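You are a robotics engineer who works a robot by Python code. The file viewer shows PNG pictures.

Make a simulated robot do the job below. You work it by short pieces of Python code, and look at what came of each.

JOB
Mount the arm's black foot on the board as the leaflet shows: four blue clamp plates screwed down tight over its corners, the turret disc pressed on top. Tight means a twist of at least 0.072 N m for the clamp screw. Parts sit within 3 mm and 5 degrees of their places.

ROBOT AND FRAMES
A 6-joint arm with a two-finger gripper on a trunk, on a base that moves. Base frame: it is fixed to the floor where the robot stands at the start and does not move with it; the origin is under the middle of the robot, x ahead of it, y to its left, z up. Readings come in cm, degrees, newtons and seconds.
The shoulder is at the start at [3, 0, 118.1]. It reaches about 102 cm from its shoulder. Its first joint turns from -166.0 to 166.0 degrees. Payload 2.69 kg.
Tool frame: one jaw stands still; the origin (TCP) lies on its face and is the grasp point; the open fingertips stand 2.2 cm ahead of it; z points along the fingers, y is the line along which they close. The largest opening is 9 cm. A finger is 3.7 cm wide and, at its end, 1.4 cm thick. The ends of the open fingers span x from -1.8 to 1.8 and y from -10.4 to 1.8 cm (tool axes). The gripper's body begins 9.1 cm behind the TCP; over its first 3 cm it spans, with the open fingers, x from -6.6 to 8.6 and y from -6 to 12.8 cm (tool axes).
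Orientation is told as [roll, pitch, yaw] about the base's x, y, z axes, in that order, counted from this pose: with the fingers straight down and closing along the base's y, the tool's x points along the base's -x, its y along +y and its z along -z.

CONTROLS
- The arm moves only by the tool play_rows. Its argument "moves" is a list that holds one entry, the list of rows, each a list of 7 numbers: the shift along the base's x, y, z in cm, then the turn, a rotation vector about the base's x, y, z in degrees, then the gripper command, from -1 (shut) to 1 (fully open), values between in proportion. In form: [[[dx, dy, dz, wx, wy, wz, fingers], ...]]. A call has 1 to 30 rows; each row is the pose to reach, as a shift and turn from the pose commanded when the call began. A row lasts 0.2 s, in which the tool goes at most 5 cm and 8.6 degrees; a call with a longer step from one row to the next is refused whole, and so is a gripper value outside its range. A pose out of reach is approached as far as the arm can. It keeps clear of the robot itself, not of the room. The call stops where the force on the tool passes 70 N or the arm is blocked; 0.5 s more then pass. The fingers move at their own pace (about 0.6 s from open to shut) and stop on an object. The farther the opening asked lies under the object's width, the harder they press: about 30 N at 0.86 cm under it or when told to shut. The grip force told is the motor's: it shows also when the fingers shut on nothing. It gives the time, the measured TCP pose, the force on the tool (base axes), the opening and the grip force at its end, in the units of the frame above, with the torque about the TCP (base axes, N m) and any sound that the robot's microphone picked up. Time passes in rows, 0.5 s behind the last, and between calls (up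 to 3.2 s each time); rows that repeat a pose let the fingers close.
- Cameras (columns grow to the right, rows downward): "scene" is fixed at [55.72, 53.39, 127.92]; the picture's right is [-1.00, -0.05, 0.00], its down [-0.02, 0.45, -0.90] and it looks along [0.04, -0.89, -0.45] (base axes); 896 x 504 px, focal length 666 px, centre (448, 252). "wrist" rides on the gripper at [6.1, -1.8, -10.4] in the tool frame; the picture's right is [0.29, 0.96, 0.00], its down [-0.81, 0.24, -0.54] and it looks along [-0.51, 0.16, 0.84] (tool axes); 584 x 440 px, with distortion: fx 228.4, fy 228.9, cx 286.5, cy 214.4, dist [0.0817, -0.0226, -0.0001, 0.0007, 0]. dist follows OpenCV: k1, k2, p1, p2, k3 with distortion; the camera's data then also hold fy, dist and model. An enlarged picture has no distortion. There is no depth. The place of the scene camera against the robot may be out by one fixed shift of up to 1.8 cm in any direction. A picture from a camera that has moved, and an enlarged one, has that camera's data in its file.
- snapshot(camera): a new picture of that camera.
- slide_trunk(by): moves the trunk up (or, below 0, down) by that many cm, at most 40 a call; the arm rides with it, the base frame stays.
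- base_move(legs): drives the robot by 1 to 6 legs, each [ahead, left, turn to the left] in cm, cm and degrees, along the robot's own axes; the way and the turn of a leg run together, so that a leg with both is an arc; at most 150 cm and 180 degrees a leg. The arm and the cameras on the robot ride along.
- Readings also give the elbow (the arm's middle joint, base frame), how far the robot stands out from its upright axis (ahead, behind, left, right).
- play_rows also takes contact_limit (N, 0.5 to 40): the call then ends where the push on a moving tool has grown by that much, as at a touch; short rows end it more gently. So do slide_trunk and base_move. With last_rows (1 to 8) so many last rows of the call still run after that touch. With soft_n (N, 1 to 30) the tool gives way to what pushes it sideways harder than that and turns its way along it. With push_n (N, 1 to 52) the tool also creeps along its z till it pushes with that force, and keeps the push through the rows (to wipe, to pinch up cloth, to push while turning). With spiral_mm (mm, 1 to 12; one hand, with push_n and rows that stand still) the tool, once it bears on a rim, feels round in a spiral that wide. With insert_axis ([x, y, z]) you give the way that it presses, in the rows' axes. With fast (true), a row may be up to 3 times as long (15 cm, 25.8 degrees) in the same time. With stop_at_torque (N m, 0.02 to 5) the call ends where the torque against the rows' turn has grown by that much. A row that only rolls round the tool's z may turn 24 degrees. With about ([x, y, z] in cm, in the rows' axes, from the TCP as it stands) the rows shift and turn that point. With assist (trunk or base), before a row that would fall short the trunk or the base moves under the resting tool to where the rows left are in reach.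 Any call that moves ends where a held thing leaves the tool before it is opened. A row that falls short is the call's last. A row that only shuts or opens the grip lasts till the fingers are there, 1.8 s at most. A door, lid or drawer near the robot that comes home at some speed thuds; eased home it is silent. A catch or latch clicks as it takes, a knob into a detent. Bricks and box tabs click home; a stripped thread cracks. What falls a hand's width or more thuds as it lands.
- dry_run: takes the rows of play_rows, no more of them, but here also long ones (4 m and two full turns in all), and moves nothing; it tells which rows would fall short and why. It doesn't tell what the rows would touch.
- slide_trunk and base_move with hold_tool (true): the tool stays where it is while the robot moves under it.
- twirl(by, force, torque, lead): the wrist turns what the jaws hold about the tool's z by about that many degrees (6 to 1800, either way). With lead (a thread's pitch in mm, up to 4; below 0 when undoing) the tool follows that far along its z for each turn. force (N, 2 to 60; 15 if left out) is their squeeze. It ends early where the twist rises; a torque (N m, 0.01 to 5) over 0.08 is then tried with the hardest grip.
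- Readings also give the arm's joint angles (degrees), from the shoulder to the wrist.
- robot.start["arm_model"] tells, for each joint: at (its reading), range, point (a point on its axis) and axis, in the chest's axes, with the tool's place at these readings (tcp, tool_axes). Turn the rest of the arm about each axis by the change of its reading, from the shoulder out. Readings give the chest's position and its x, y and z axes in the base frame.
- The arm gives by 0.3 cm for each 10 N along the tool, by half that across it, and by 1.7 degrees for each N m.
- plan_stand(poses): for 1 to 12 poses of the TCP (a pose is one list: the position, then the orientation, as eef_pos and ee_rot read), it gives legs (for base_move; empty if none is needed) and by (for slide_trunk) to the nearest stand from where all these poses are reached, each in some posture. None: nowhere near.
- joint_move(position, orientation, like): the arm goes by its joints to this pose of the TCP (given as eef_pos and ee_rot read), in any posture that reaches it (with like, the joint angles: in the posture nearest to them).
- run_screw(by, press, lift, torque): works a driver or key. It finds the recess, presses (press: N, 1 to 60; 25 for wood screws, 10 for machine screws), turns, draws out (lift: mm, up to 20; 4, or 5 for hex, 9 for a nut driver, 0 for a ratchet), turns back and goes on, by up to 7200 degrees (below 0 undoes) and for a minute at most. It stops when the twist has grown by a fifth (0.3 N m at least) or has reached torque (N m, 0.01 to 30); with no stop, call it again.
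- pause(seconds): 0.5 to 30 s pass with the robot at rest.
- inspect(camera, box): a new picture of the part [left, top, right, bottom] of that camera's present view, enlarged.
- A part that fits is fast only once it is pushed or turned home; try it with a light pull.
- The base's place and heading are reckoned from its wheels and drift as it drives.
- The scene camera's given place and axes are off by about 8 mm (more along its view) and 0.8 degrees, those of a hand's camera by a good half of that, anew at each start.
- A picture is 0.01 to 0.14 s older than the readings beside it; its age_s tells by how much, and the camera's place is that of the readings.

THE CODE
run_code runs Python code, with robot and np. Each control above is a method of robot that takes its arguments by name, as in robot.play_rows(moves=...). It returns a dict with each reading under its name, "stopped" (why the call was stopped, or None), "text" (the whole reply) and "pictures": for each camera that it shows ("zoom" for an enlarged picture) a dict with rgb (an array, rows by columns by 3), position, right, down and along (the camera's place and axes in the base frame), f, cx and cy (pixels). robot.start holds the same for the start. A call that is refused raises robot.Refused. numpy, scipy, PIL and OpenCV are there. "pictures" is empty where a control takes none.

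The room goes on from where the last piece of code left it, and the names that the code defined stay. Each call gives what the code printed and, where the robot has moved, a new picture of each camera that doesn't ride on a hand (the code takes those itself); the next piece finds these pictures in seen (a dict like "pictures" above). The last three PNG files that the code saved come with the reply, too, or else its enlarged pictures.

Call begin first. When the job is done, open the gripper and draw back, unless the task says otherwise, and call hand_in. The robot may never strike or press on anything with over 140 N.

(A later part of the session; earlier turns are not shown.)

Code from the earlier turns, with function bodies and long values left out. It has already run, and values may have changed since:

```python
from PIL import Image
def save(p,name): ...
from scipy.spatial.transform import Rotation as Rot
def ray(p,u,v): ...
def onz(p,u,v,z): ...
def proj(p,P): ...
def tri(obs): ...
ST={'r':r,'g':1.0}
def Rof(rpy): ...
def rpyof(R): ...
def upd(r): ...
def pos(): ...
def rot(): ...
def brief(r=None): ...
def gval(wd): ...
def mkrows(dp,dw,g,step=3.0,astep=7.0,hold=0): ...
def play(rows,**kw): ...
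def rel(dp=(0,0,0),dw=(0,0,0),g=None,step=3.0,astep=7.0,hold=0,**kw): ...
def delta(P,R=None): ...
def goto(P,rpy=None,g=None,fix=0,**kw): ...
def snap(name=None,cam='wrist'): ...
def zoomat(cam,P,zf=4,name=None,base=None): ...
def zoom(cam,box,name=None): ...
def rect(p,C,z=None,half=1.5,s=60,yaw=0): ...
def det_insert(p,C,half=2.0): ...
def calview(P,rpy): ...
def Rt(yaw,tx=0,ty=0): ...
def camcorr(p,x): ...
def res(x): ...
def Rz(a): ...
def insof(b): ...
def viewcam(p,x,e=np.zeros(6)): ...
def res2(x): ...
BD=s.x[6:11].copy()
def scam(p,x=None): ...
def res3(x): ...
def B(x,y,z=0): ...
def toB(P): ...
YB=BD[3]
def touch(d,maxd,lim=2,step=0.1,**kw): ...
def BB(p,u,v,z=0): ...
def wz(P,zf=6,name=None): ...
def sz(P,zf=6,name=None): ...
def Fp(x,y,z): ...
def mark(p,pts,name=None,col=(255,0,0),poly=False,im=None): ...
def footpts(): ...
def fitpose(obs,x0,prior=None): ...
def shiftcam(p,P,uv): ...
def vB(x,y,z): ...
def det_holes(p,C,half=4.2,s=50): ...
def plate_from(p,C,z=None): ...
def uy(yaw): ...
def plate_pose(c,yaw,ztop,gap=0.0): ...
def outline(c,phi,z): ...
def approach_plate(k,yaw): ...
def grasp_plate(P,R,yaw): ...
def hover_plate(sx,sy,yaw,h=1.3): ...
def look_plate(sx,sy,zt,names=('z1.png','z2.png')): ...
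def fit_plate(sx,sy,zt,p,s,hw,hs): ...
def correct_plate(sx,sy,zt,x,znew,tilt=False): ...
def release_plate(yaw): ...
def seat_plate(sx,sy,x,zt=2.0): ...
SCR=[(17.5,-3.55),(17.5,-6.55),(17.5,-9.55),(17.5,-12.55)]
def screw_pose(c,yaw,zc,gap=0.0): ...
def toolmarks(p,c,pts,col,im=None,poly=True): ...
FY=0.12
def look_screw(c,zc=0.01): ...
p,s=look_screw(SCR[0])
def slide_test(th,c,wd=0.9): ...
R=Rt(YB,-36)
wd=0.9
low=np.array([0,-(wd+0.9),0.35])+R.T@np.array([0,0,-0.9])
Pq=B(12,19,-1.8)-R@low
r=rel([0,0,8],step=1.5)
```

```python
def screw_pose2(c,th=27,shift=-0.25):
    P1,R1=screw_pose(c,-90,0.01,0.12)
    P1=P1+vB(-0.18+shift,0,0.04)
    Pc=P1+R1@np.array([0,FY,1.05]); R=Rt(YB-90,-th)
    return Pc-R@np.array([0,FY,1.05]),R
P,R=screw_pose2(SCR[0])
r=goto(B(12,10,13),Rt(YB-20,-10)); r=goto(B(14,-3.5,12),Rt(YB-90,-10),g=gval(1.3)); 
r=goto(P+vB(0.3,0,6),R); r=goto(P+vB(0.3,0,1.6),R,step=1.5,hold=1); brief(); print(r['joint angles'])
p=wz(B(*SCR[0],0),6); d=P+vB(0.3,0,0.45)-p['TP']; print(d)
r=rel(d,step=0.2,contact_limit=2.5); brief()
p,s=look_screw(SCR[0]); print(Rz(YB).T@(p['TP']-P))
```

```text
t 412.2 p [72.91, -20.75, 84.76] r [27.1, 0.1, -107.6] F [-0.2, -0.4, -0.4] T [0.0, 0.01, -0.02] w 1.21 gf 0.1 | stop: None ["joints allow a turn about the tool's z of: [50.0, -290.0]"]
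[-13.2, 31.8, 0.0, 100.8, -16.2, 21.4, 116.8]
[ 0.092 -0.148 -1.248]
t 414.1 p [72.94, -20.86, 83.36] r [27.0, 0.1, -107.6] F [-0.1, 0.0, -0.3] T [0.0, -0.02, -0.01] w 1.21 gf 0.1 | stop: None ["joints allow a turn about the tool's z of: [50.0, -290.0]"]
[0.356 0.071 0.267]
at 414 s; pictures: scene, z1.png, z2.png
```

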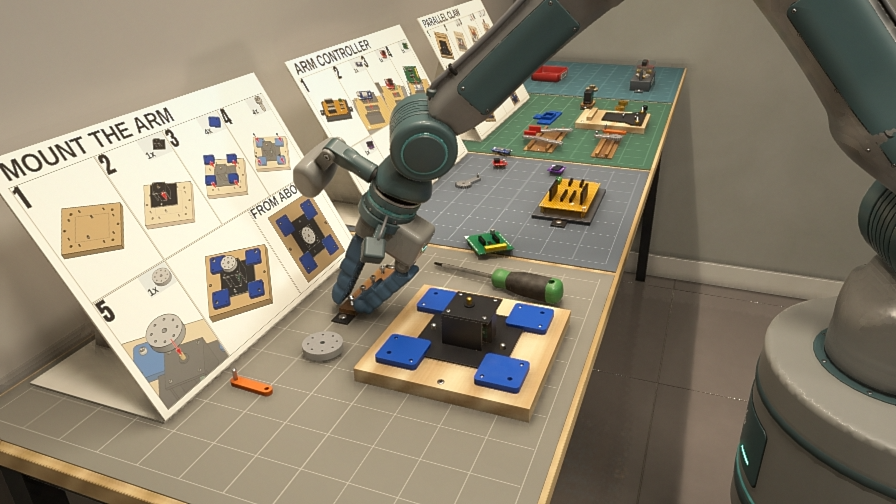

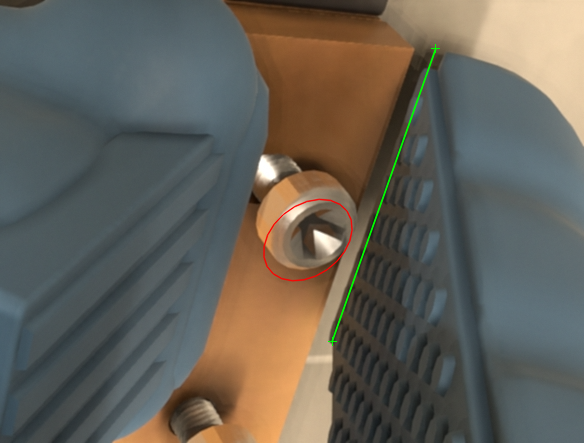

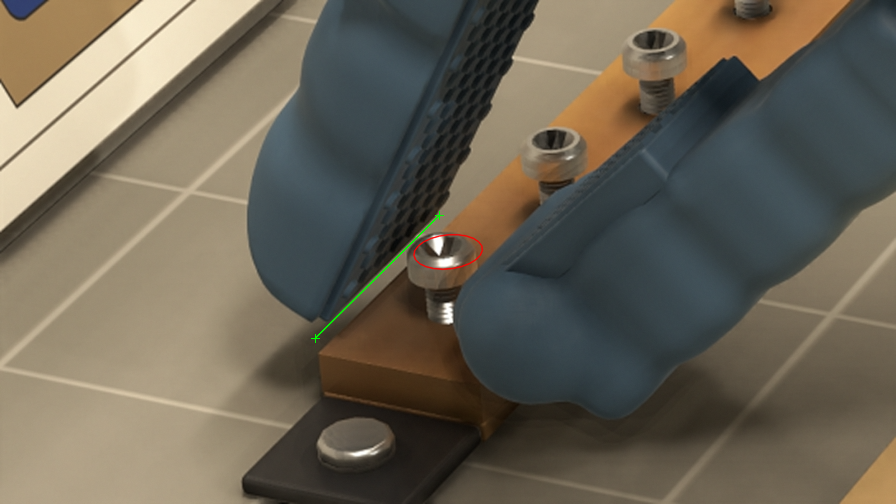

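```python
r=rel(vB(-0.36,0,-0.05),step=0.06,hold=4); brief()
r=rel([0,0,0.0],g=gval(0.9),hold=4); brief()
r=touch([0,0,-1],0.5,2.5,step=0.04); brief()
r=rel(hold=5); brief()
p,s=look_screw(SCR[0]); print(Rz(YB).T@(p['TP']-P))
```

```text
t 416.5 p [72.66, -20.75, 83.36] r [27.0, 0.1, -107.6] F [-0.7, -0.2, -0.3] T [0.0, 0.0, 0.0] w 1.21 gf 0.1 | stop: None ['mean force: [0.12, 0.12, -0.2]', "joints allow a turn about the tool's z of: [50.0, -290.0]"]
t 417.7 p [72.64, -20.72, 83.37] r [27.0, -0.1, -108.0] F [0.3, 0.2, 0.4] T [0.0, -0.04, -0.03] w 0.88 gf 0.0 | stop: None ['mean force: [-0.04, -0.08, -0.26]', "joints allow a turn about the tool's z of: [50.0, -290.0]"]
t 420.6 p [72.56, -20.68, 83.08] r [27.2, -0.1, -108.0] F [0.2, -0.5, 1.5] T [0.01, -0.01, -0.01] w 0.88 gf 0.0 | stop: stopped in row 12: the force on the tool changed by as much as was asked; the commanded pose now lies on the row's line, as far along as the tool got ["joints allow a turn about the tool's z of: [50.0, -290.0]", "stopped in row 12: the force on the tool changed by as much as was asked; the commanded pose now lies on the row's line, as far along as the tool got"]
t 421.9 p [72.56, -20.68, 83.08] r [27.2, -0.1, -108.0] F [0.9, -0.9, 1.2] T [-0.02, -0.02, 0.02] w 0.88 gf 0.0 | stop: None ['mean force: [0.07, -0.69, 1.51]', "joints allow a turn about the tool's z of: [50.0, -290.0]"]
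[-0.094  0.059  0.009]
at 422 s; pictures: scene, z1.png, z2.png
```

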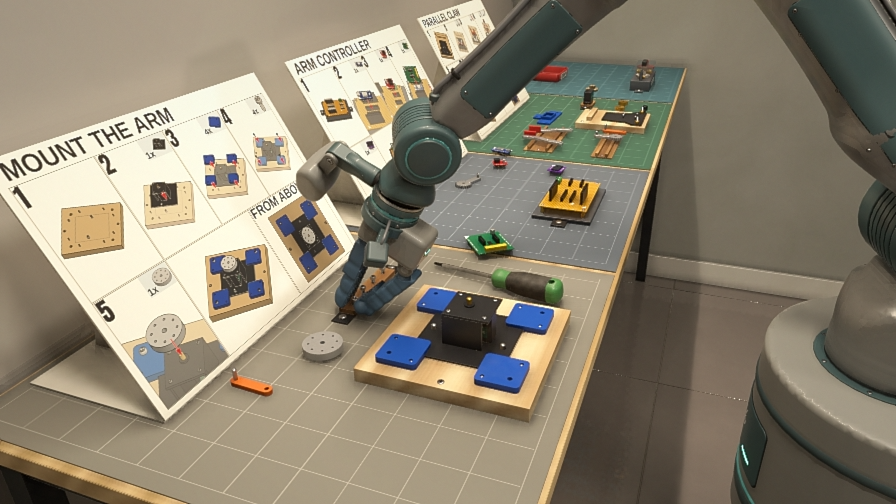

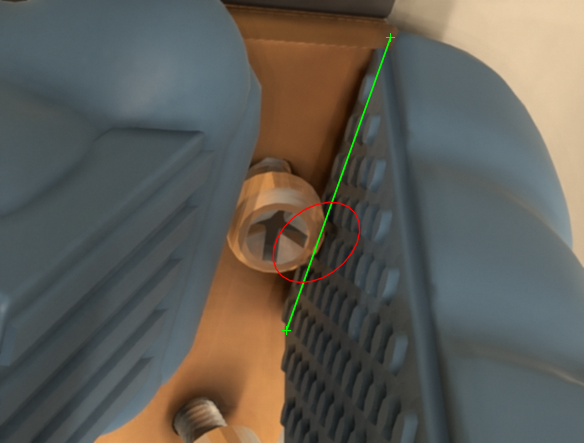

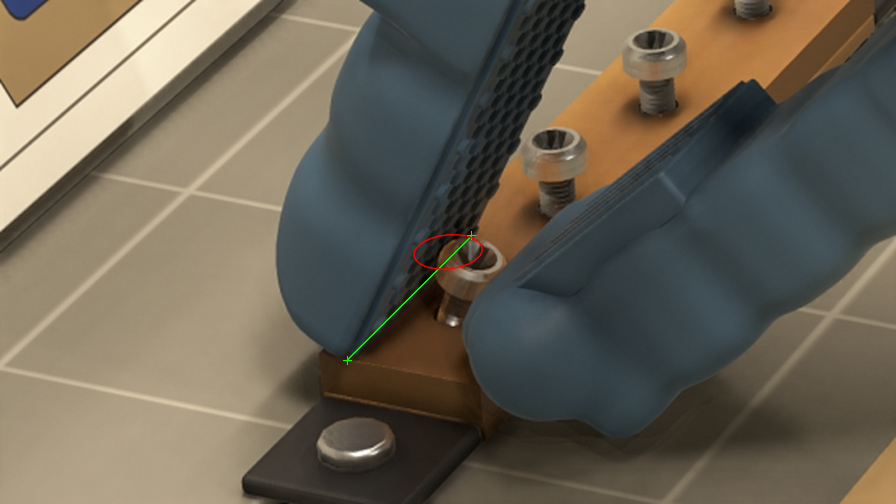

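```python
r=rel(g=gval(0.5),hold=4); brief()
r=rel(g=gval(0.1),hold=4); brief()
p,s=look_screw(SCR[0]); save(s,'z3.png')
ax=vB(-np.sin(np.radians(11)),0,np.cos(np.radians(11)))
for i in range(3):
    r=rel(ax*0.15,step=0.15,hold=3); brief()
    if r['grip_width']<0.55: break
p,s=look_screw(SCR[0],0.4)
```

```text
t 423.9 p [72.56, -20.67, 83.08] r [27.0, -0.1, -107.9] F [0.1, -0.7, 1.1] T [0.02, -0.04, 0.0] w 0.67 gf 23.9 | stop: None ['mean force: [0.17, -0.39, 1.36]', "joints allow a turn about the tool's z of: [50.0, -290.0]"]
t 425.1 p [72.56, -20.67, 83.08] r [27.0, -0.1, -107.9] F [-0.3, -0.2, 1.6] T [0.01, 0.0, 0.01] w 0.67 gf 23.3 | stop: None ['mean force: [0.13, -0.65, 1.07]', "joints allow a turn about the tool's z of: [50.0, -290.0]"]
t 426.2 p [72.56, -20.51, 83.08] r [27.0, 0.0, -108.0] F [0.2, -0.3, 0.2] T [-0.01, -0.06, -0.01] w 0.67 gf 23.5 | stop: None ['mean force: [-0.01, -0.18, -0.13]', "joints allow a turn about the tool's z of: [50.0, -290.0]"]
t 427.3 p [72.69, -20.66, 83.4] r [27.0, 0.0, -108.0] F [-0.7, 0.2, 0.1] T [0.0, 0.0, 0.01] w 0.67 gf 23.5 | stop: None ['mean force: [0.19, 0.01, 0.34]', "joints allow a turn about the tool's z of: [50.0, -290.0]"]
t 428.4 p [72.63, -20.6, 83.54] r [27.0, 0.0, -108.0] F [0.5, 0.6, -0.2] T [0.04, -0.01, 0.01] w 0.67 gf 23.6 | stop: None ['mean force: [-0.22, -0.02, -0.23]', "joints allow a turn about the tool's z of: [50.0, -290.0]"]
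at 428 s; pictures: scene, z3.png, z1.png, z2.png
```

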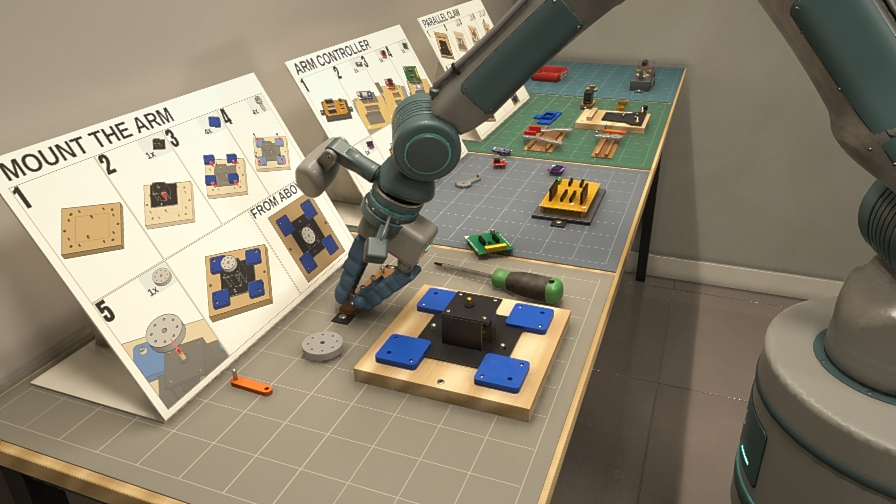

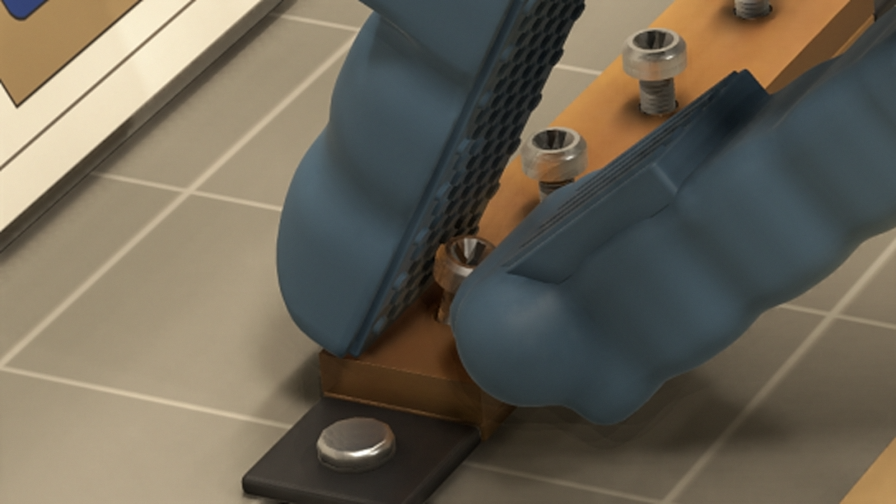

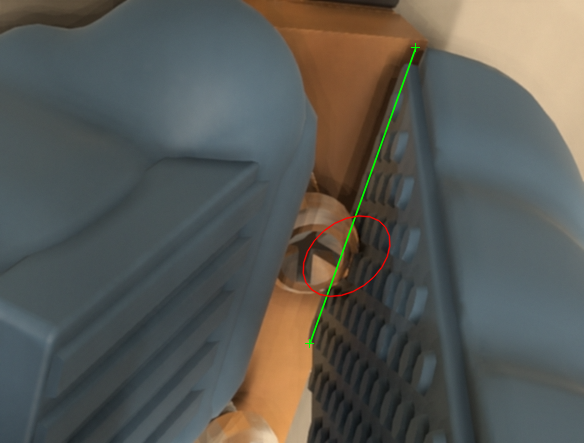

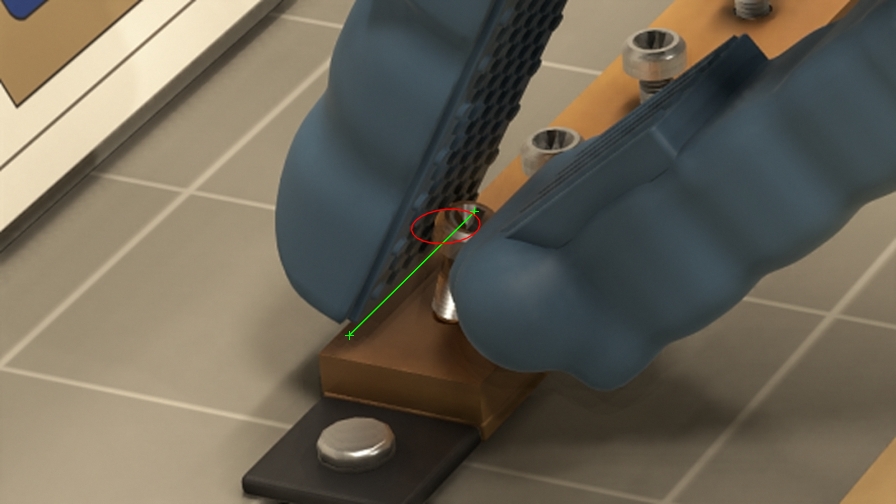

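```python
r=rel(ax*0.5,step=0.12); brief()
r=rel([0,0,1.5],step=0.4,hold=4); brief()
def heldpt(): return pos()+rot()@np.array([0,-0.6,1.9])
p=wz(heldpt(),6,'z1.png'); s=sz(heldpt(),12,'z2.png')
```

```text
t 429.8 p [72.42, -20.5, 84.1] r [27.1, -0.2, -108.0] F [0.3, -0.4, 0.4] T [0.01, -0.01, 0.02] w 0.67 gf 24.0 | stop: None ["joints allow a turn about the tool's z of: [50.0, -290.0]"]
t 431.4 p [72.53, -20.6, 85.52] r [27.0, 0.0, -107.9] F [0.3, -0.3, -0.1] T [0.04, -0.01, -0.02] w 0.67 gf 23.1 | stop: None ['mean force: [-0.12, 0.04, 0.14]', "joints allow a turn about the tool's z of: [50.0, -290.0]"]
at 431 s; pictures: scene, z1.png, z2.png
```

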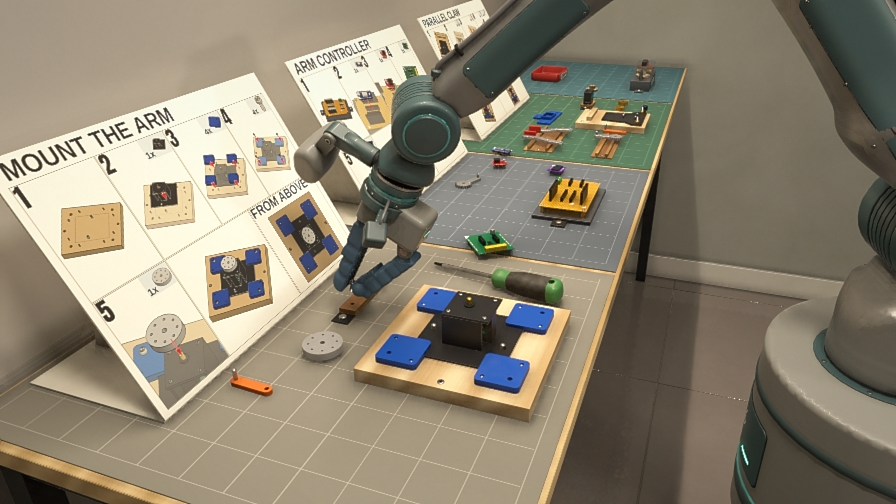

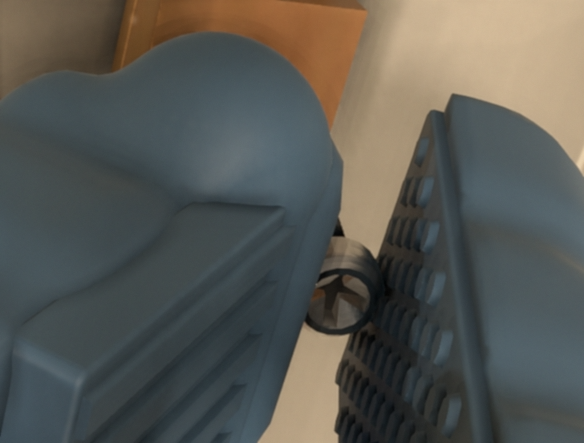

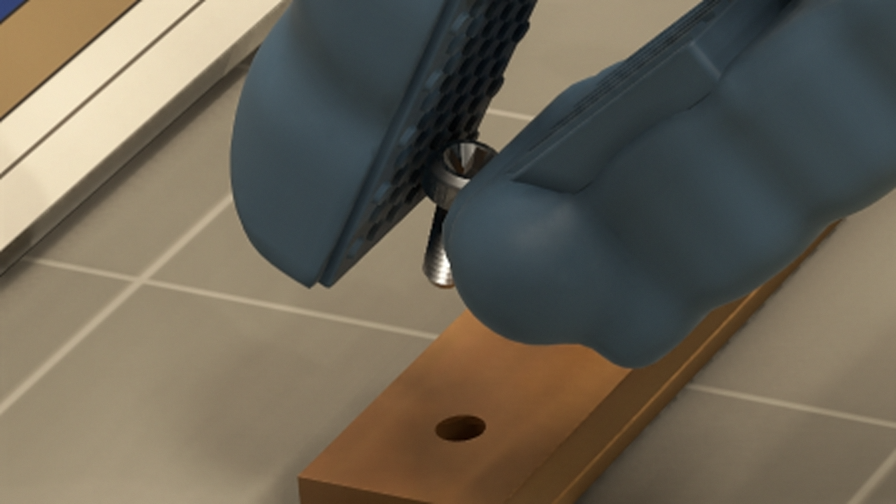

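```python
TIPS=np.array([0,-0.68,2.49])
def at_tip(Pt,R,tip=None): return np.asarray(Pt)-R@(TIPS if tip is None else tip)
r=rel([0,0,6],step=1.5)
V=[]
Pt=B(9,9,8)
for i,R in enumerate([Rt(YB-62,-12,-25),Rt(YB-10,-12+40,0)@np.eye(3)]):
    if i==1: R=Rot.from_rotvec(Rz(YB+27)@np.array([38,0,0]),degrees=True).as_matrix()@Rt(YB+5,-12)
    else: R=Rot.from_rotvec(Rz(YB+27)@np.array([25,0,0]),degrees=True).as_matrix()@Rt(YB-62,-12)
    d=robot.dry_run(moves=[[list(map(float,np.r_[delta(at_tip(Pt,R),R)[0],delta(at_tip(Pt,R),R)[1],ST['g']]))]]); print(d['text'])
    r=goto(at_tip(Pt,R),R,step=2,astep=6,hold=2); brief(); print(r['joint angles'])
    p=wz(heldpt(),6); s=sz(heldpt(),12); V.append((p,s))
    im=toolmarks(p,s,[TIPS,(0,-0.35,0.92)],(255,0,0),poly=False); Image.fromarray(im).save(f'z{i+1}.png')
```

```text
every row is in reach
t 434.7 p [68.89, -7.45, 92.46] r [12.4, 25.1, -79.8] F [-0.3, 0.1, -0.2] T [-0.03, 0.02, 0.0] w 0.67 gf 23.6 | stop: None ['mean force: [-0.26, 1.01, 0.22]', "joints allow a turn about the tool's z of: [110.0, -230.0]"]
[-12.9, 30.3, 0.0, 90.1, 32.6, 57.7, 60.2]
every row is in reach
t 438.0 p [69.12, -7.75, 92.41] r [48.0, 13.7, -8.5] F [0.0, -0.2, 0.0] T [-0.02, 0.03, 0.0] w 0.67 gf 23.3 | stop: None ['mean force: [0.21, -0.07, -0.13]', "joints allow a turn about the tool's z of: [180.0, -150.0]"]
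[-6.3, 41.2, 0.0, 80.1, 48.2, 80.1, -15.2]
at 438 s; pictures: scene, z1.png, z2.png
```

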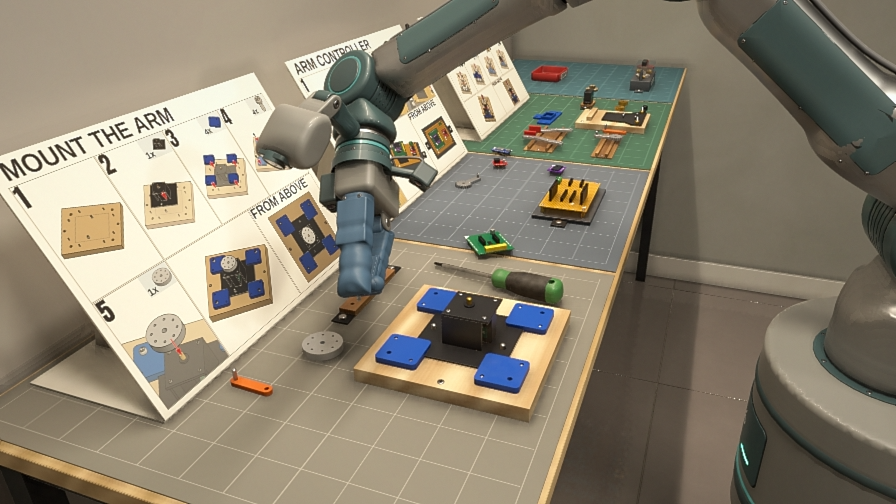

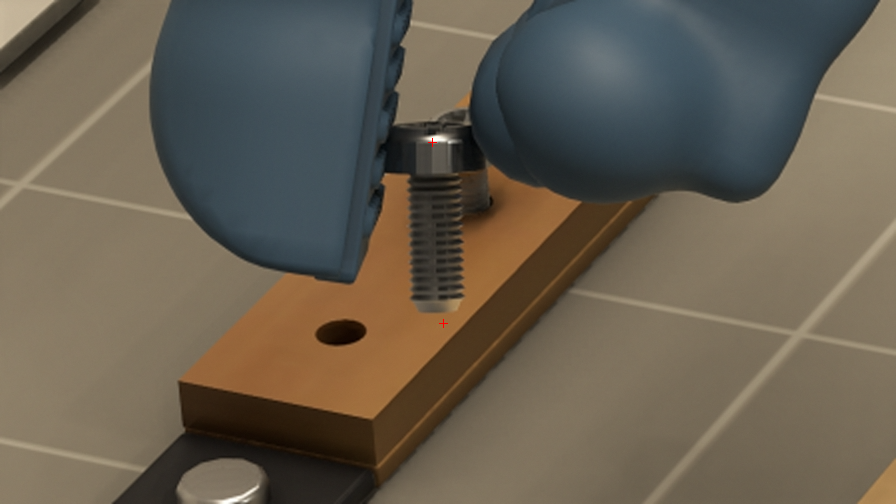

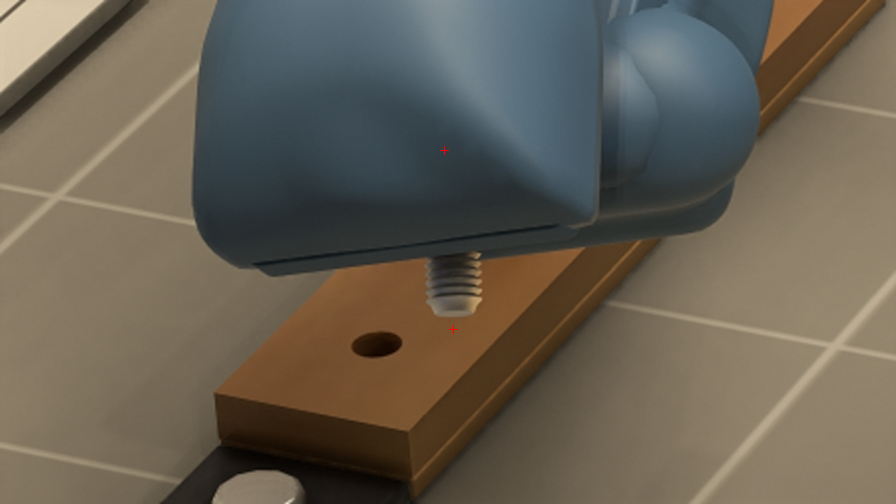

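```python
TIPS=np.array([0,-0.62,2.36])
HOLE={(1,1):(7.02,7.02),(-1,-1):(-7.03,-6.97),(1,-1):(7.03,-7.02),(-1,1):(-7.0,7.0)}
def hover_screw(k,yaw,th=10,h=0.35):
    R=Rt(YB+yaw,-th); c=HOLE[k]
    r=goto(at_tip(B(*c,7.5),R),R,step=2,astep=6); brief()
    r=goto(at_tip(B(*c,0.8+h+1.0),R),R,step=1.5,hold=1)
    p=wz(heldpt(),6); d=at_tip(B(*c,0.8+h),R)-p['TP']
    r=rel(d,step=0.3,hold=2); brief(); print(r['joint angles'])
    return R
def look_tip(k):
    c=HOLE[k]; p=wz(B(*c,1.2),3.5); s=sz(B(*c,1.2),14)
    tipw=p['TP']+p['TR']@TIPS; print('tip by arm',toB(tipw)-np.r_[c,0.8])
    im=mark(s,[tipw],col=(0,255,0)); mark(s,[B(*c,0.8)],'z2.png',im=im); print('hole px',proj(s,B(*c,0.8))[0],'tip px',proj(s,tipw)[0])
    mark(p,[B(7.5*k[0],4.1*k[1],0.8),B(4.1*k[0],7.5*k[1],0.8),B(*c,0.8)],'z1.png')
    return p,s
R=hover_screw((1,1),-62); p,s=look_tip((1,1))
```

```text
t 441.1 p [66.42, -7.46, 92.14] r [10.0, -0.4, -79.5] F [0.3, -0.3, -0.3] T [0.0, 0.01, -0.02] w 0.67 gf 23.7 | stop: None ["joints allow a turn about the tool's z of: [80.0, -250.0]"]
t 443.7 p [66.32, -7.57, 85.64] r [10.0, 0.1, -80.0] F [-0.1, -0.2, -0.5] T [-0.05, -0.02, -0.01] w 0.67 gf 23.4 | stop: None ['mean force: [0.22, -0.12, 0.04]', "joints allow a turn about the tool's z of: [90.0, -250.0]"]
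[-22.6, 29.1, 0.0, 99.6, 1.5, 41.2, 83.7]
tip by arm [-0.088 -0.056  0.181]
hole px [445.125 288.282] tip px [456.821 267.879]
at 444 s; pictures: scene, z2.png, z1.png
```

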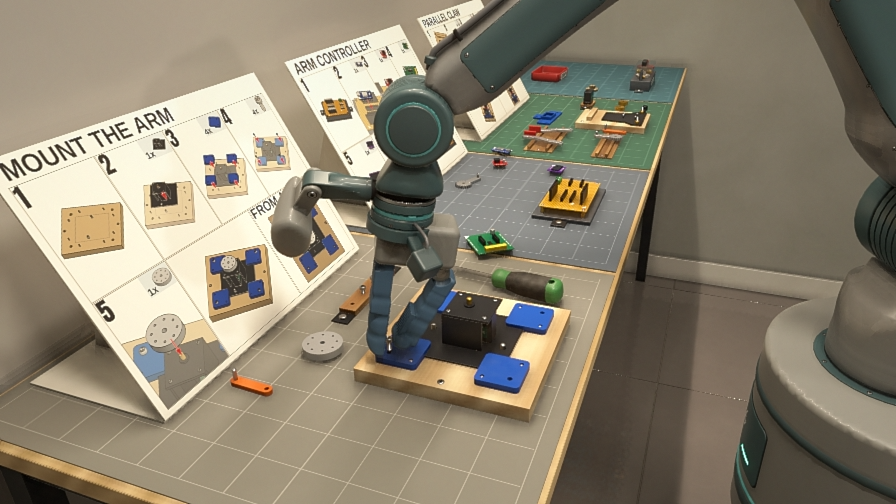

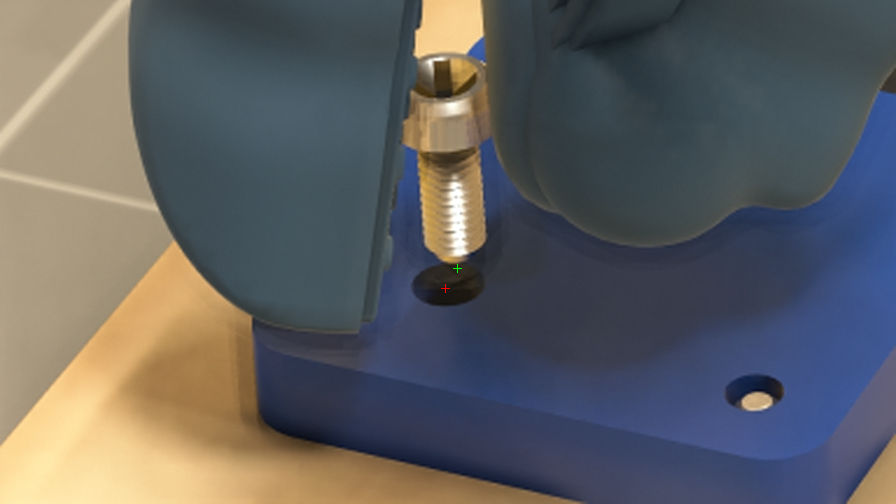

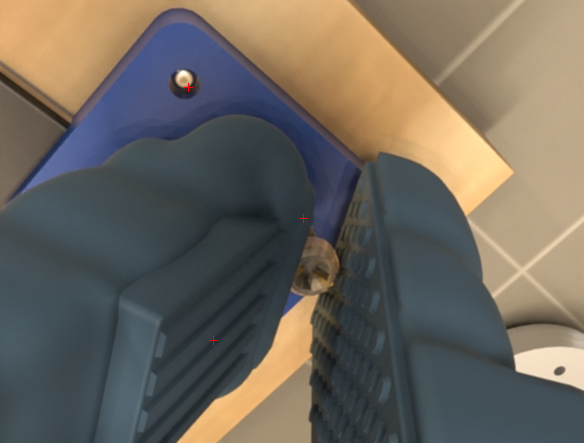

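```python
p2,e=shiftcam(p,B(4.12,7.52,0.8),(184,83)); print(Rz(YB).T@e)
X,er=tri([(p2,315,272),(s,446,76)]); print(toB(X),er)
X,er=tri([(p,315,272),(s,446,76)]); print(toB(X),er)
print('hole',BB(s,448,285,0.8))
for h in (0.2,0.3,0.4,0.5): print(h,BB(s,455.5,251,0.8+h),BB(s,446,76,0.8+h+1.6))
ph=wz(heldpt(),6); mark(ph,[X],'z1.png')
```

```text
[0.102 0.016 0.021]
[6.832 7.123 2.939] [0.007, 0.007]
[6.797 7.1   2.901] [0.044, 0.044]
hole [7.015 6.972 0.8  ]
0.2 [7.027 6.782 1.   ] [7.062 6.677 2.6  ]
0.3 [6.96 6.91 1.1 ] [6.991 6.81  2.7  ]
0.4 [6.892 7.037 1.2  ] [6.921 6.943 2.8  ]
0.5 [6.824 7.165 1.3  ] [6.851 7.076 2.9  ]
at 444 s; pictures: z1.png
```

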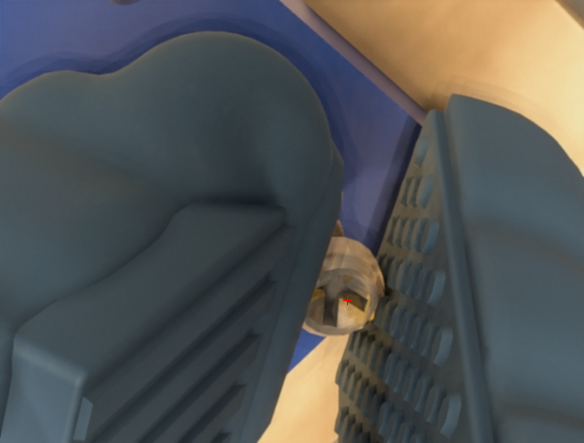

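```python
ph2=dict(ph); ph2['position']=ph['position']+e
X,er=tri([(ph2,338,301),(s,446,76)]); print(toB(X),er)
r=rel(vB(0.12,-0.05,0),hold=2)
p,s=look_tip((1,1)); save(s,'z3.png'); z0=p['TP'][2]
r=touch([0,0,-1],1.0,2.0,step=0.04); brief()
p,s=look_tip((1,1)); print('went',z0-p['TP'][2])
```

```text
[6.874 7.034 2.869] [0.002, 0.002]
tip by arm [ 0.028 -0.156  0.331]
hole px [445.125 288.282] tip px [448.048 242.698]
t 449.2 p [66.48, -7.7, 84.95] r [10.0, 0.1, -80.0] F [-0.3, -0.1, 1.5] T [-0.02, -0.02, -0.01] w 0.67 gf 23.7 | stop: stopped in row 22: the force on the tool changed by as much as was asked; the commanded pose now lies on the row's line, as far along as the tool got ["joints allow a turn about the tool's z of: [90.0, -250.0]", "stopped in row 22: the force on the tool changed by as much as was asked; the commanded pose now lies on the row's line, as far along as the tool got"]
tip by arm [ 0.051 -0.143 -0.439]
hole px [445.125 288.282] tip px [450.291 322.491]
went 0.7700000000000102
at 449 s; pictures: scene, z3.png, z2.png, z1.png
```

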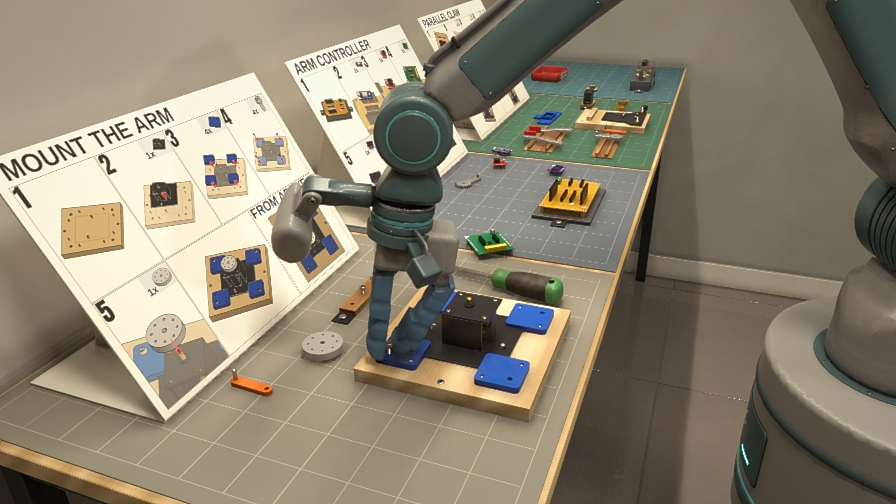

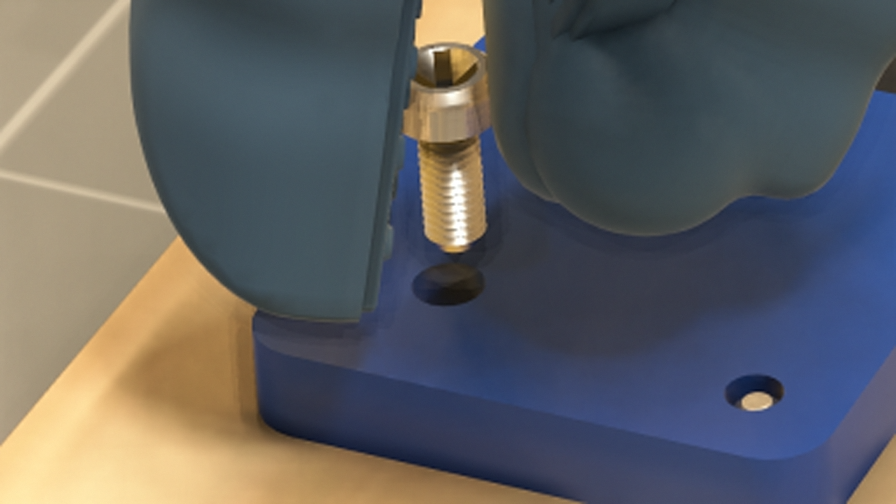

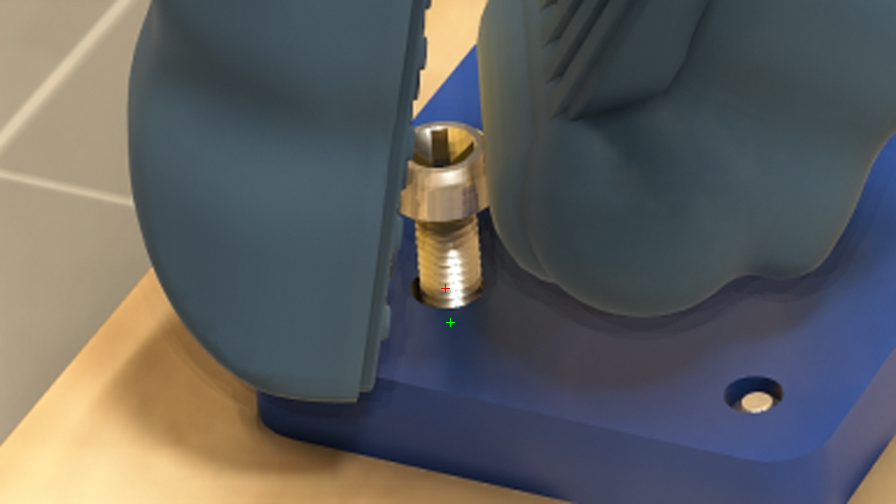

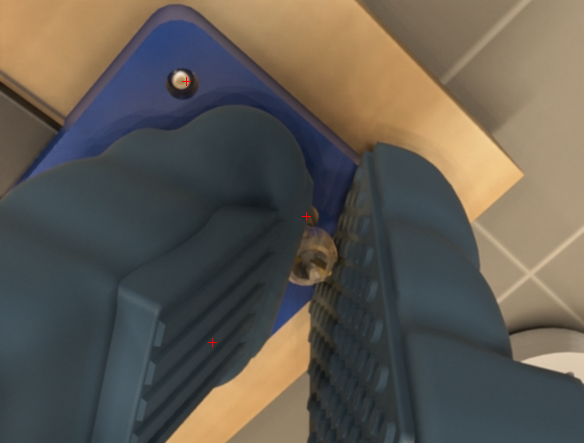

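```python
def release_screw(k,yaw):
    r=rel([0,0,0],g=gval(1.3),hold=4); brief()
    s=sz(B(*HOLE[k],1.2),14,'z1.png')
    r=rel(uy(yaw)*0.3+[0,0,0.25],step=0.12); r=rel([0,0,2.5],step=0.6); brief()
    s=sz(B(*HOLE[k],1.2),14,'z2.png')
    return s
s=release_screw((1,1),-62)
```

```text
t 450.6 p [66.49, -7.73, 84.95] r [9.9, 0.1, -80.0] F [0.3, 0.5, 2.4] T [0.02, 0.02, 0.01] w 1.23 gf 0.1 | stop: None ['mean force: [-0.29, 0.65, 1.67]', "joints allow a turn about the tool's z of: [90.0, -250.0]"]
t 453.1 p [66.82, -7.53, 87.8] r [9.9, 0.0, -80.0] F [-0.2, 0.0, -0.9] T [0.01, 0.0, 0.0] w 1.23 gf 0.1 | stop: None ["joints allow a turn about the tool's z of: [90.0, -250.0]"]
at 453 s; pictures: scene, z1.png, z2.png
```

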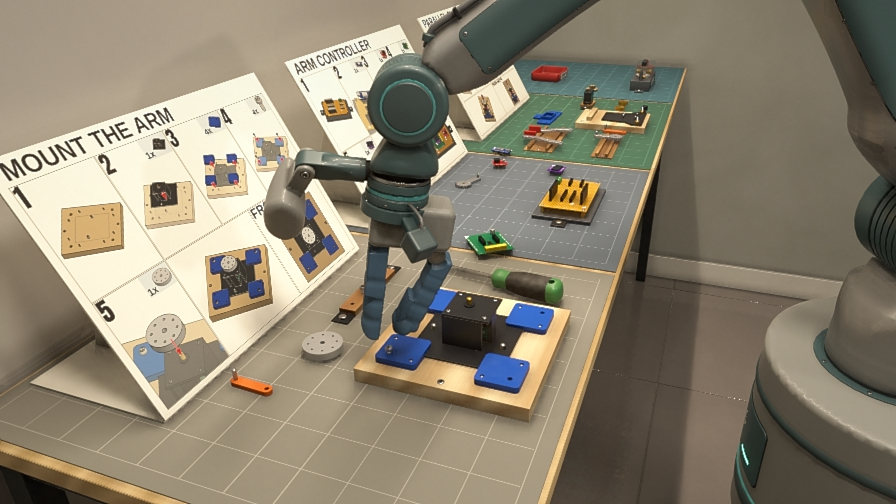

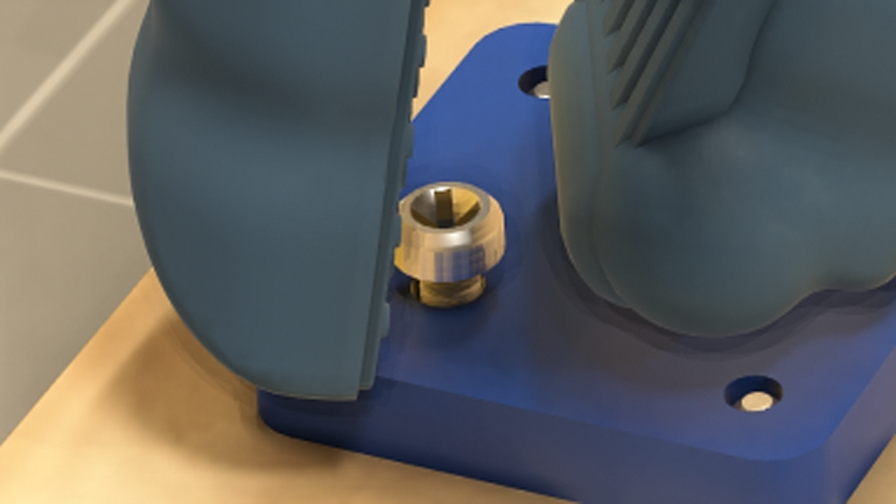

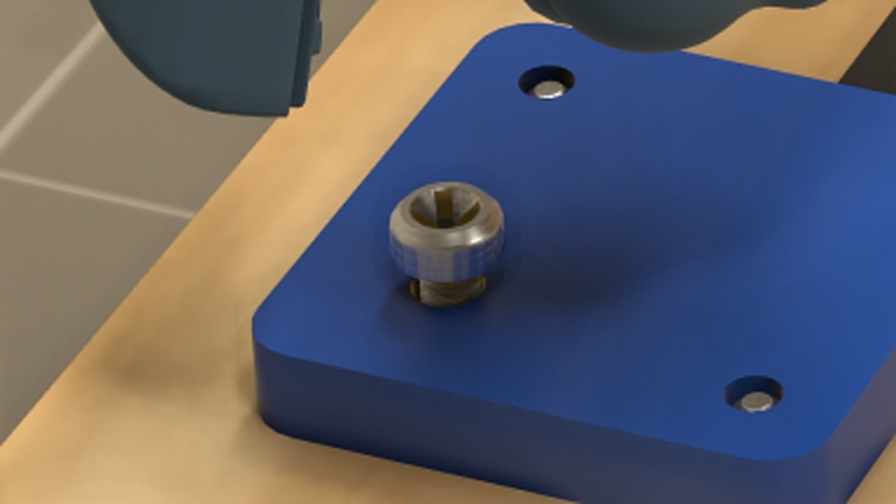

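```python
def set_on_screw(i):
    c=SCR[i]; P,R=screw_pose2(c)
    r=rel([0,0,max(0,BD[2]+10-pos()[2])],step=2)
    r=goto(P+vB(0.3,0,8),R,g=gval(1.3),step=2.5); r=goto(P+vB(0.3,0,1.7),R,step=1.5,hold=1); brief()
    if r['stopped']: return
    p=wz(B(*c,0),6); d=P+vB(0.3,0,0.4)-p['TP']
    r=rel(d,step=0.2,contact_limit=2.5,hold=1); brief()
    if r['stopped']: return
    p=wz(B(*c,0),6); e=Rz(YB).T@(p['TP']-P); print(e)
    r=rel(vB(-0.5*(e[0]+0.3)-0.01,0,-0.05),step=0.06,hold=3); brief()
    r=rel([0,0,0.0],g=gval(0.9),hold=4)
    r=touch([0,0,-1],0.7,2.5,step=0.04); brief()
    r=rel(hold=5); brief()
    p,s=look_screw(c); print(Rz(YB).T@(p['TP']-P))
    return P,R
P,R=set_on_screw(1)
```

```text
t 457.5 p [72.03, -23.74, 84.83] r [26.8, -0.3, -108.3] F [0.6, 0.9, 0.1] T [-0.02, -0.02, -0.02] w 1.23 gf 0.2 | stop: None ["joints allow a turn about the tool's z of: [60.0, -280.0]"]
t 459.3 p [72.03, -23.66, 83.46] r [26.6, -0.2, -108.4] F [-0.5, 0.1, 0.5] T [0.02, 0.01, 0.03] w 1.23 gf 0.0 | stop: None ["joints allow a turn about the tool's z of: [60.0, -280.0]"]
[0.308 0.061 0.306]
t 461.2 p [71.78, -23.55, 83.53] r [26.6, -0.2, -108.4] F [0.6, -0.4, -0.4] T [0.03, -0.02, -0.02] w 1.23 gf 0.1 | stop: None ['mean force: [0.1, 0.01, 0.04]', "joints allow a turn about the tool's z of: [60.0, -280.0]"]
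t 465.5 p [71.84, -23.67, 83.05] r [27.0, -0.6, -108.4] F [0.5, -0.9, 0.6] T [-0.01, 0.0, 0.0] w 0.91 gf 0.1 | stop: stopped in row 13: the force on the tool changed by as much as was asked; the commanded pose now lies on the row's line, as far along as the tool got ["joints allow a turn about the tool's z of: [60.0, -280.0]", "stopped in row 13: the force on the tool changed by as much as was asked; the commanded pose now lies on the row's line, as far along as the tool got"]
t 466.8 p [71.84, -23.67, 83.05] r [27.0, -0.6, -108.4] F [0.5, 0.1, 1.3] T [0.0, -0.05, 0.02] w 0.91 gf 0.1 | stop: None ['mean force: [0.2, -0.1, 1.38]', "joints allow a turn about the tool's z of: [60.0, -280.0]"]
[ 0.125  0.005 -0.015]
at 467 s; pictures: scene, z1.png, z2.png
```

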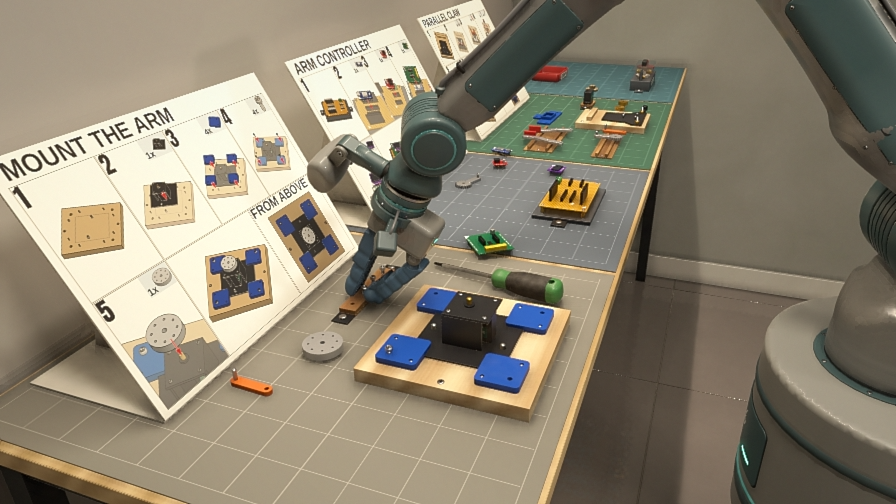

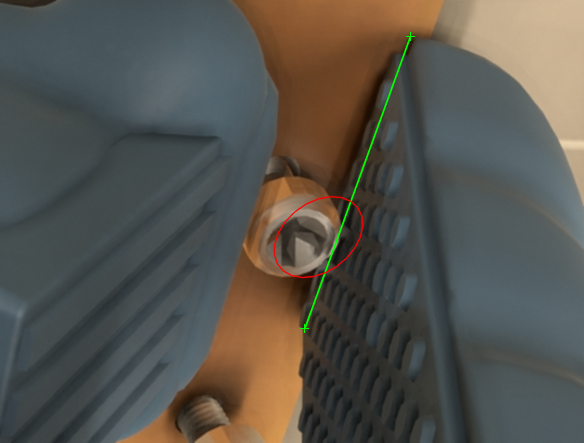

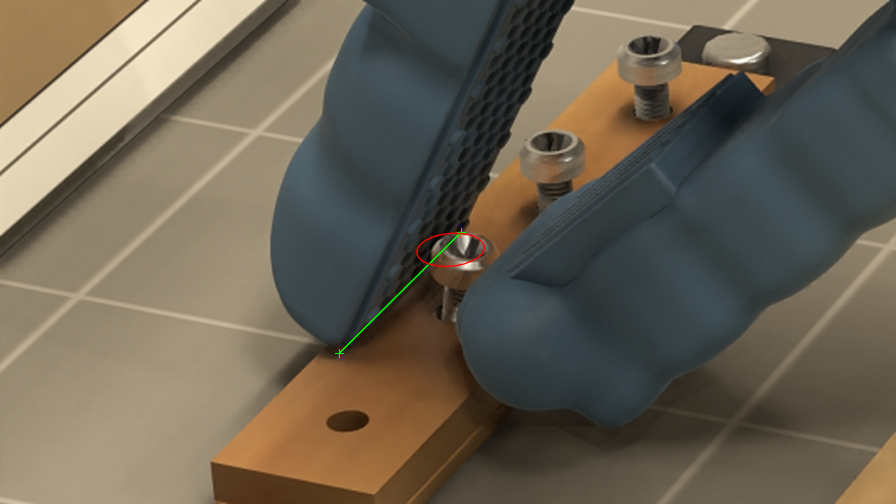

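```python
def nudge_screw(i,dx):
    r=rel([0,0,0.12]); r=rel(vB(dx,0,0),step=0.06,hold=2)
    r=touch([0,0,-1],0.5,2.5,step=0.04); r=rel(hold=4); brief()
    return look_screw(SCR[i])
p,s=nudge_screw(1,-0.11)
```

```text
t 472.3 p [71.7, -23.47, 83.0] r [27.0, -0.6, -108.4] F [0.2, -0.3, 1.1] T [-0.02, -0.04, 0.03] w 0.91 gf 0.0 | stop: None ['mean force: [0.28, -0.38, 1.12]', "joints allow a turn about the tool's z of: [60.0, -290.0]"]
at 472 s; pictures: scene, z1.png, z2.png
```

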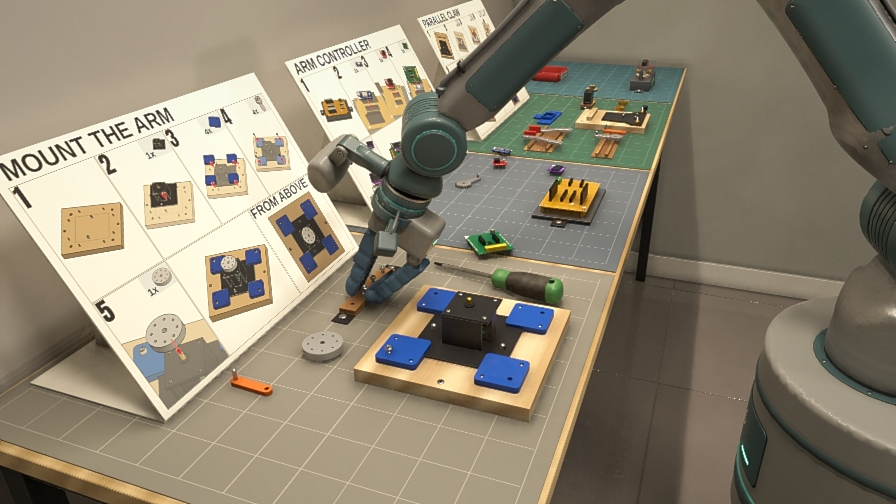

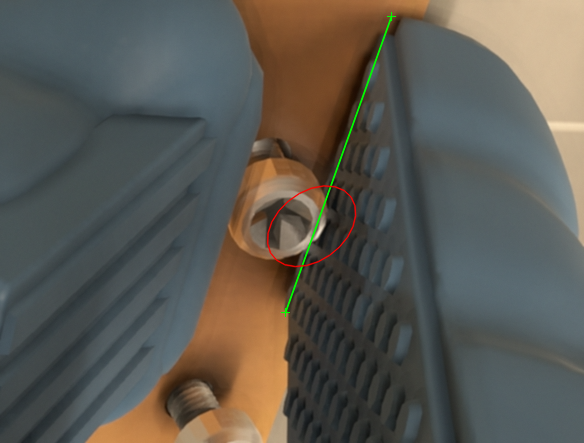

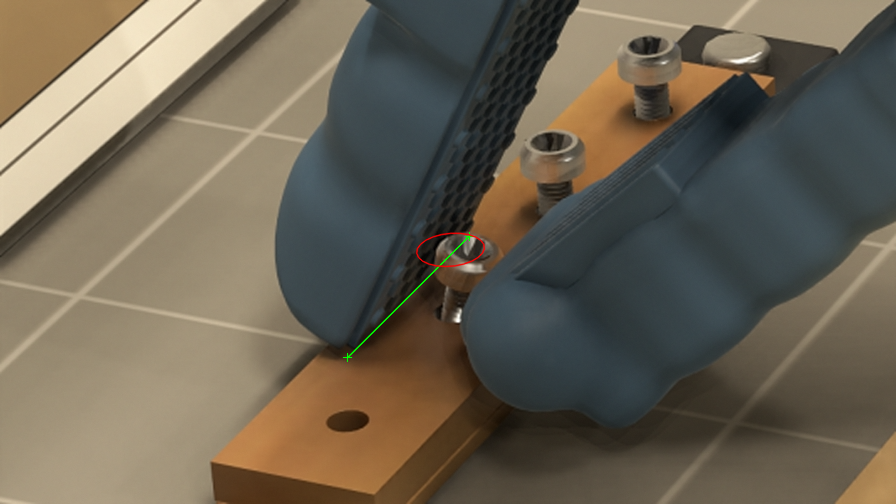

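```python
def lift_screw():
    r=rel(g=gval(0.1),hold=5); brief(); w0=r['grip_width']
    for i in range(3):
        r=rel(ax*0.15,step=0.15,hold=3); print(r['grip_width'],r['grip_force'],r['mean force'])
        if r['grip_width']<0.58: return False
    r=rel(ax*0.5,step=0.12); r=rel([0,0,1.5],step=0.4,hold=2); brief()
    return r['grip_width']>0.58
def show_screw():
    r=rel([0,0,6],step=1.5); V=[]; Pt=B(9,9,8)
    for i in range(2):
        if i==1: R=Rot.from_rotvec(Rz(YB+27)@np.array([38,0,0]),degrees=True).as_matrix()@Rt(YB+5,-12)
        else: R=Rot.from_rotvec(Rz(YB+27)@np.array([25,0,0]),degrees=True).as_matrix()@Rt(YB-62,-12)
        r=goto(at_tip(Pt,R),R,step=2,astep=6,hold=2); brief()
        p=wz(heldpt(),6); s=sz(heldpt(),12); V.append((p,s))
        a=np.array([0,-np.sin(np.radians(10)),np.cos(np.radians(10))])
        im=toolmarks(p,s,[TIPS,TIPS-1.65*a],(255,0,0),poly=True); Image.fromarray(im).save(f'z{i+1}.png')
        print(proj(s,[p['TP']+p['TR']@v for v in (TIPS-1.65*a,TIPS)]))
    save(p,'z3.png')
    return V
if lift_screw(): V=show_screw()
```

```text
t 474.1 p [71.73, -23.48, 83.0] r [27.0, -0.6, -108.4] F [2.1, 0.1, 1.0] T [0.02, -0.06, 0.0] w 0.76 gf 29.5 | stop: None ['mean force: [1.34, -0.46, 1.42]', "joints allow a turn about the tool's z of: [60.0, -290.0]"]
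0.76 29.9 [3.69, -0.4, -0.2]
0.76 29.7 [3.26, -0.63, -0.85]
0.76 29.7 [3.24, -1.93, -1.16]
t 479.9 p [71.61, -23.54, 85.24] r [26.8, -0.7, -108.3] F [0.3, -0.6, -0.5] T [0.02, 0.01, 0.0] w 0.0 gf 22.6 | stop: None ['mean force: [0.51, 0.12, -0.2]', "joints allow a turn about the tool's z of: [60.0, -280.0]"]
at 480 s; pictures: scene
```

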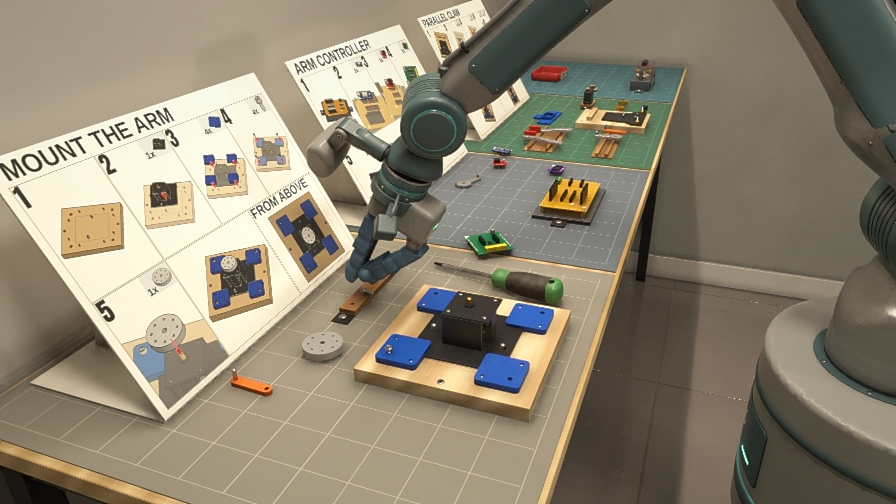

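```python
r=rel([0,0,7],step=2); r=goto(B(12,-25,14),Rt(YB-60,-10),g=1.0); brief()
s=sz(B(17,-6,-1),4,'z1.png'); s2=sz(B(10,-4,-1),2,'z2.png')
```

```text
t 483.0 p [61.36, -39.78, 96.26] r [10.1, 0.2, -77.5] F [-0.1, -0.8, -0.2] T [0.0, 0.01, 0.0] w 9.02 gf 0.1 | stop: None ["joints allow a turn about the tool's z of: [120.0, -210.0]"]
at 483 s; pictures: scene, z1.png, z2.png
```

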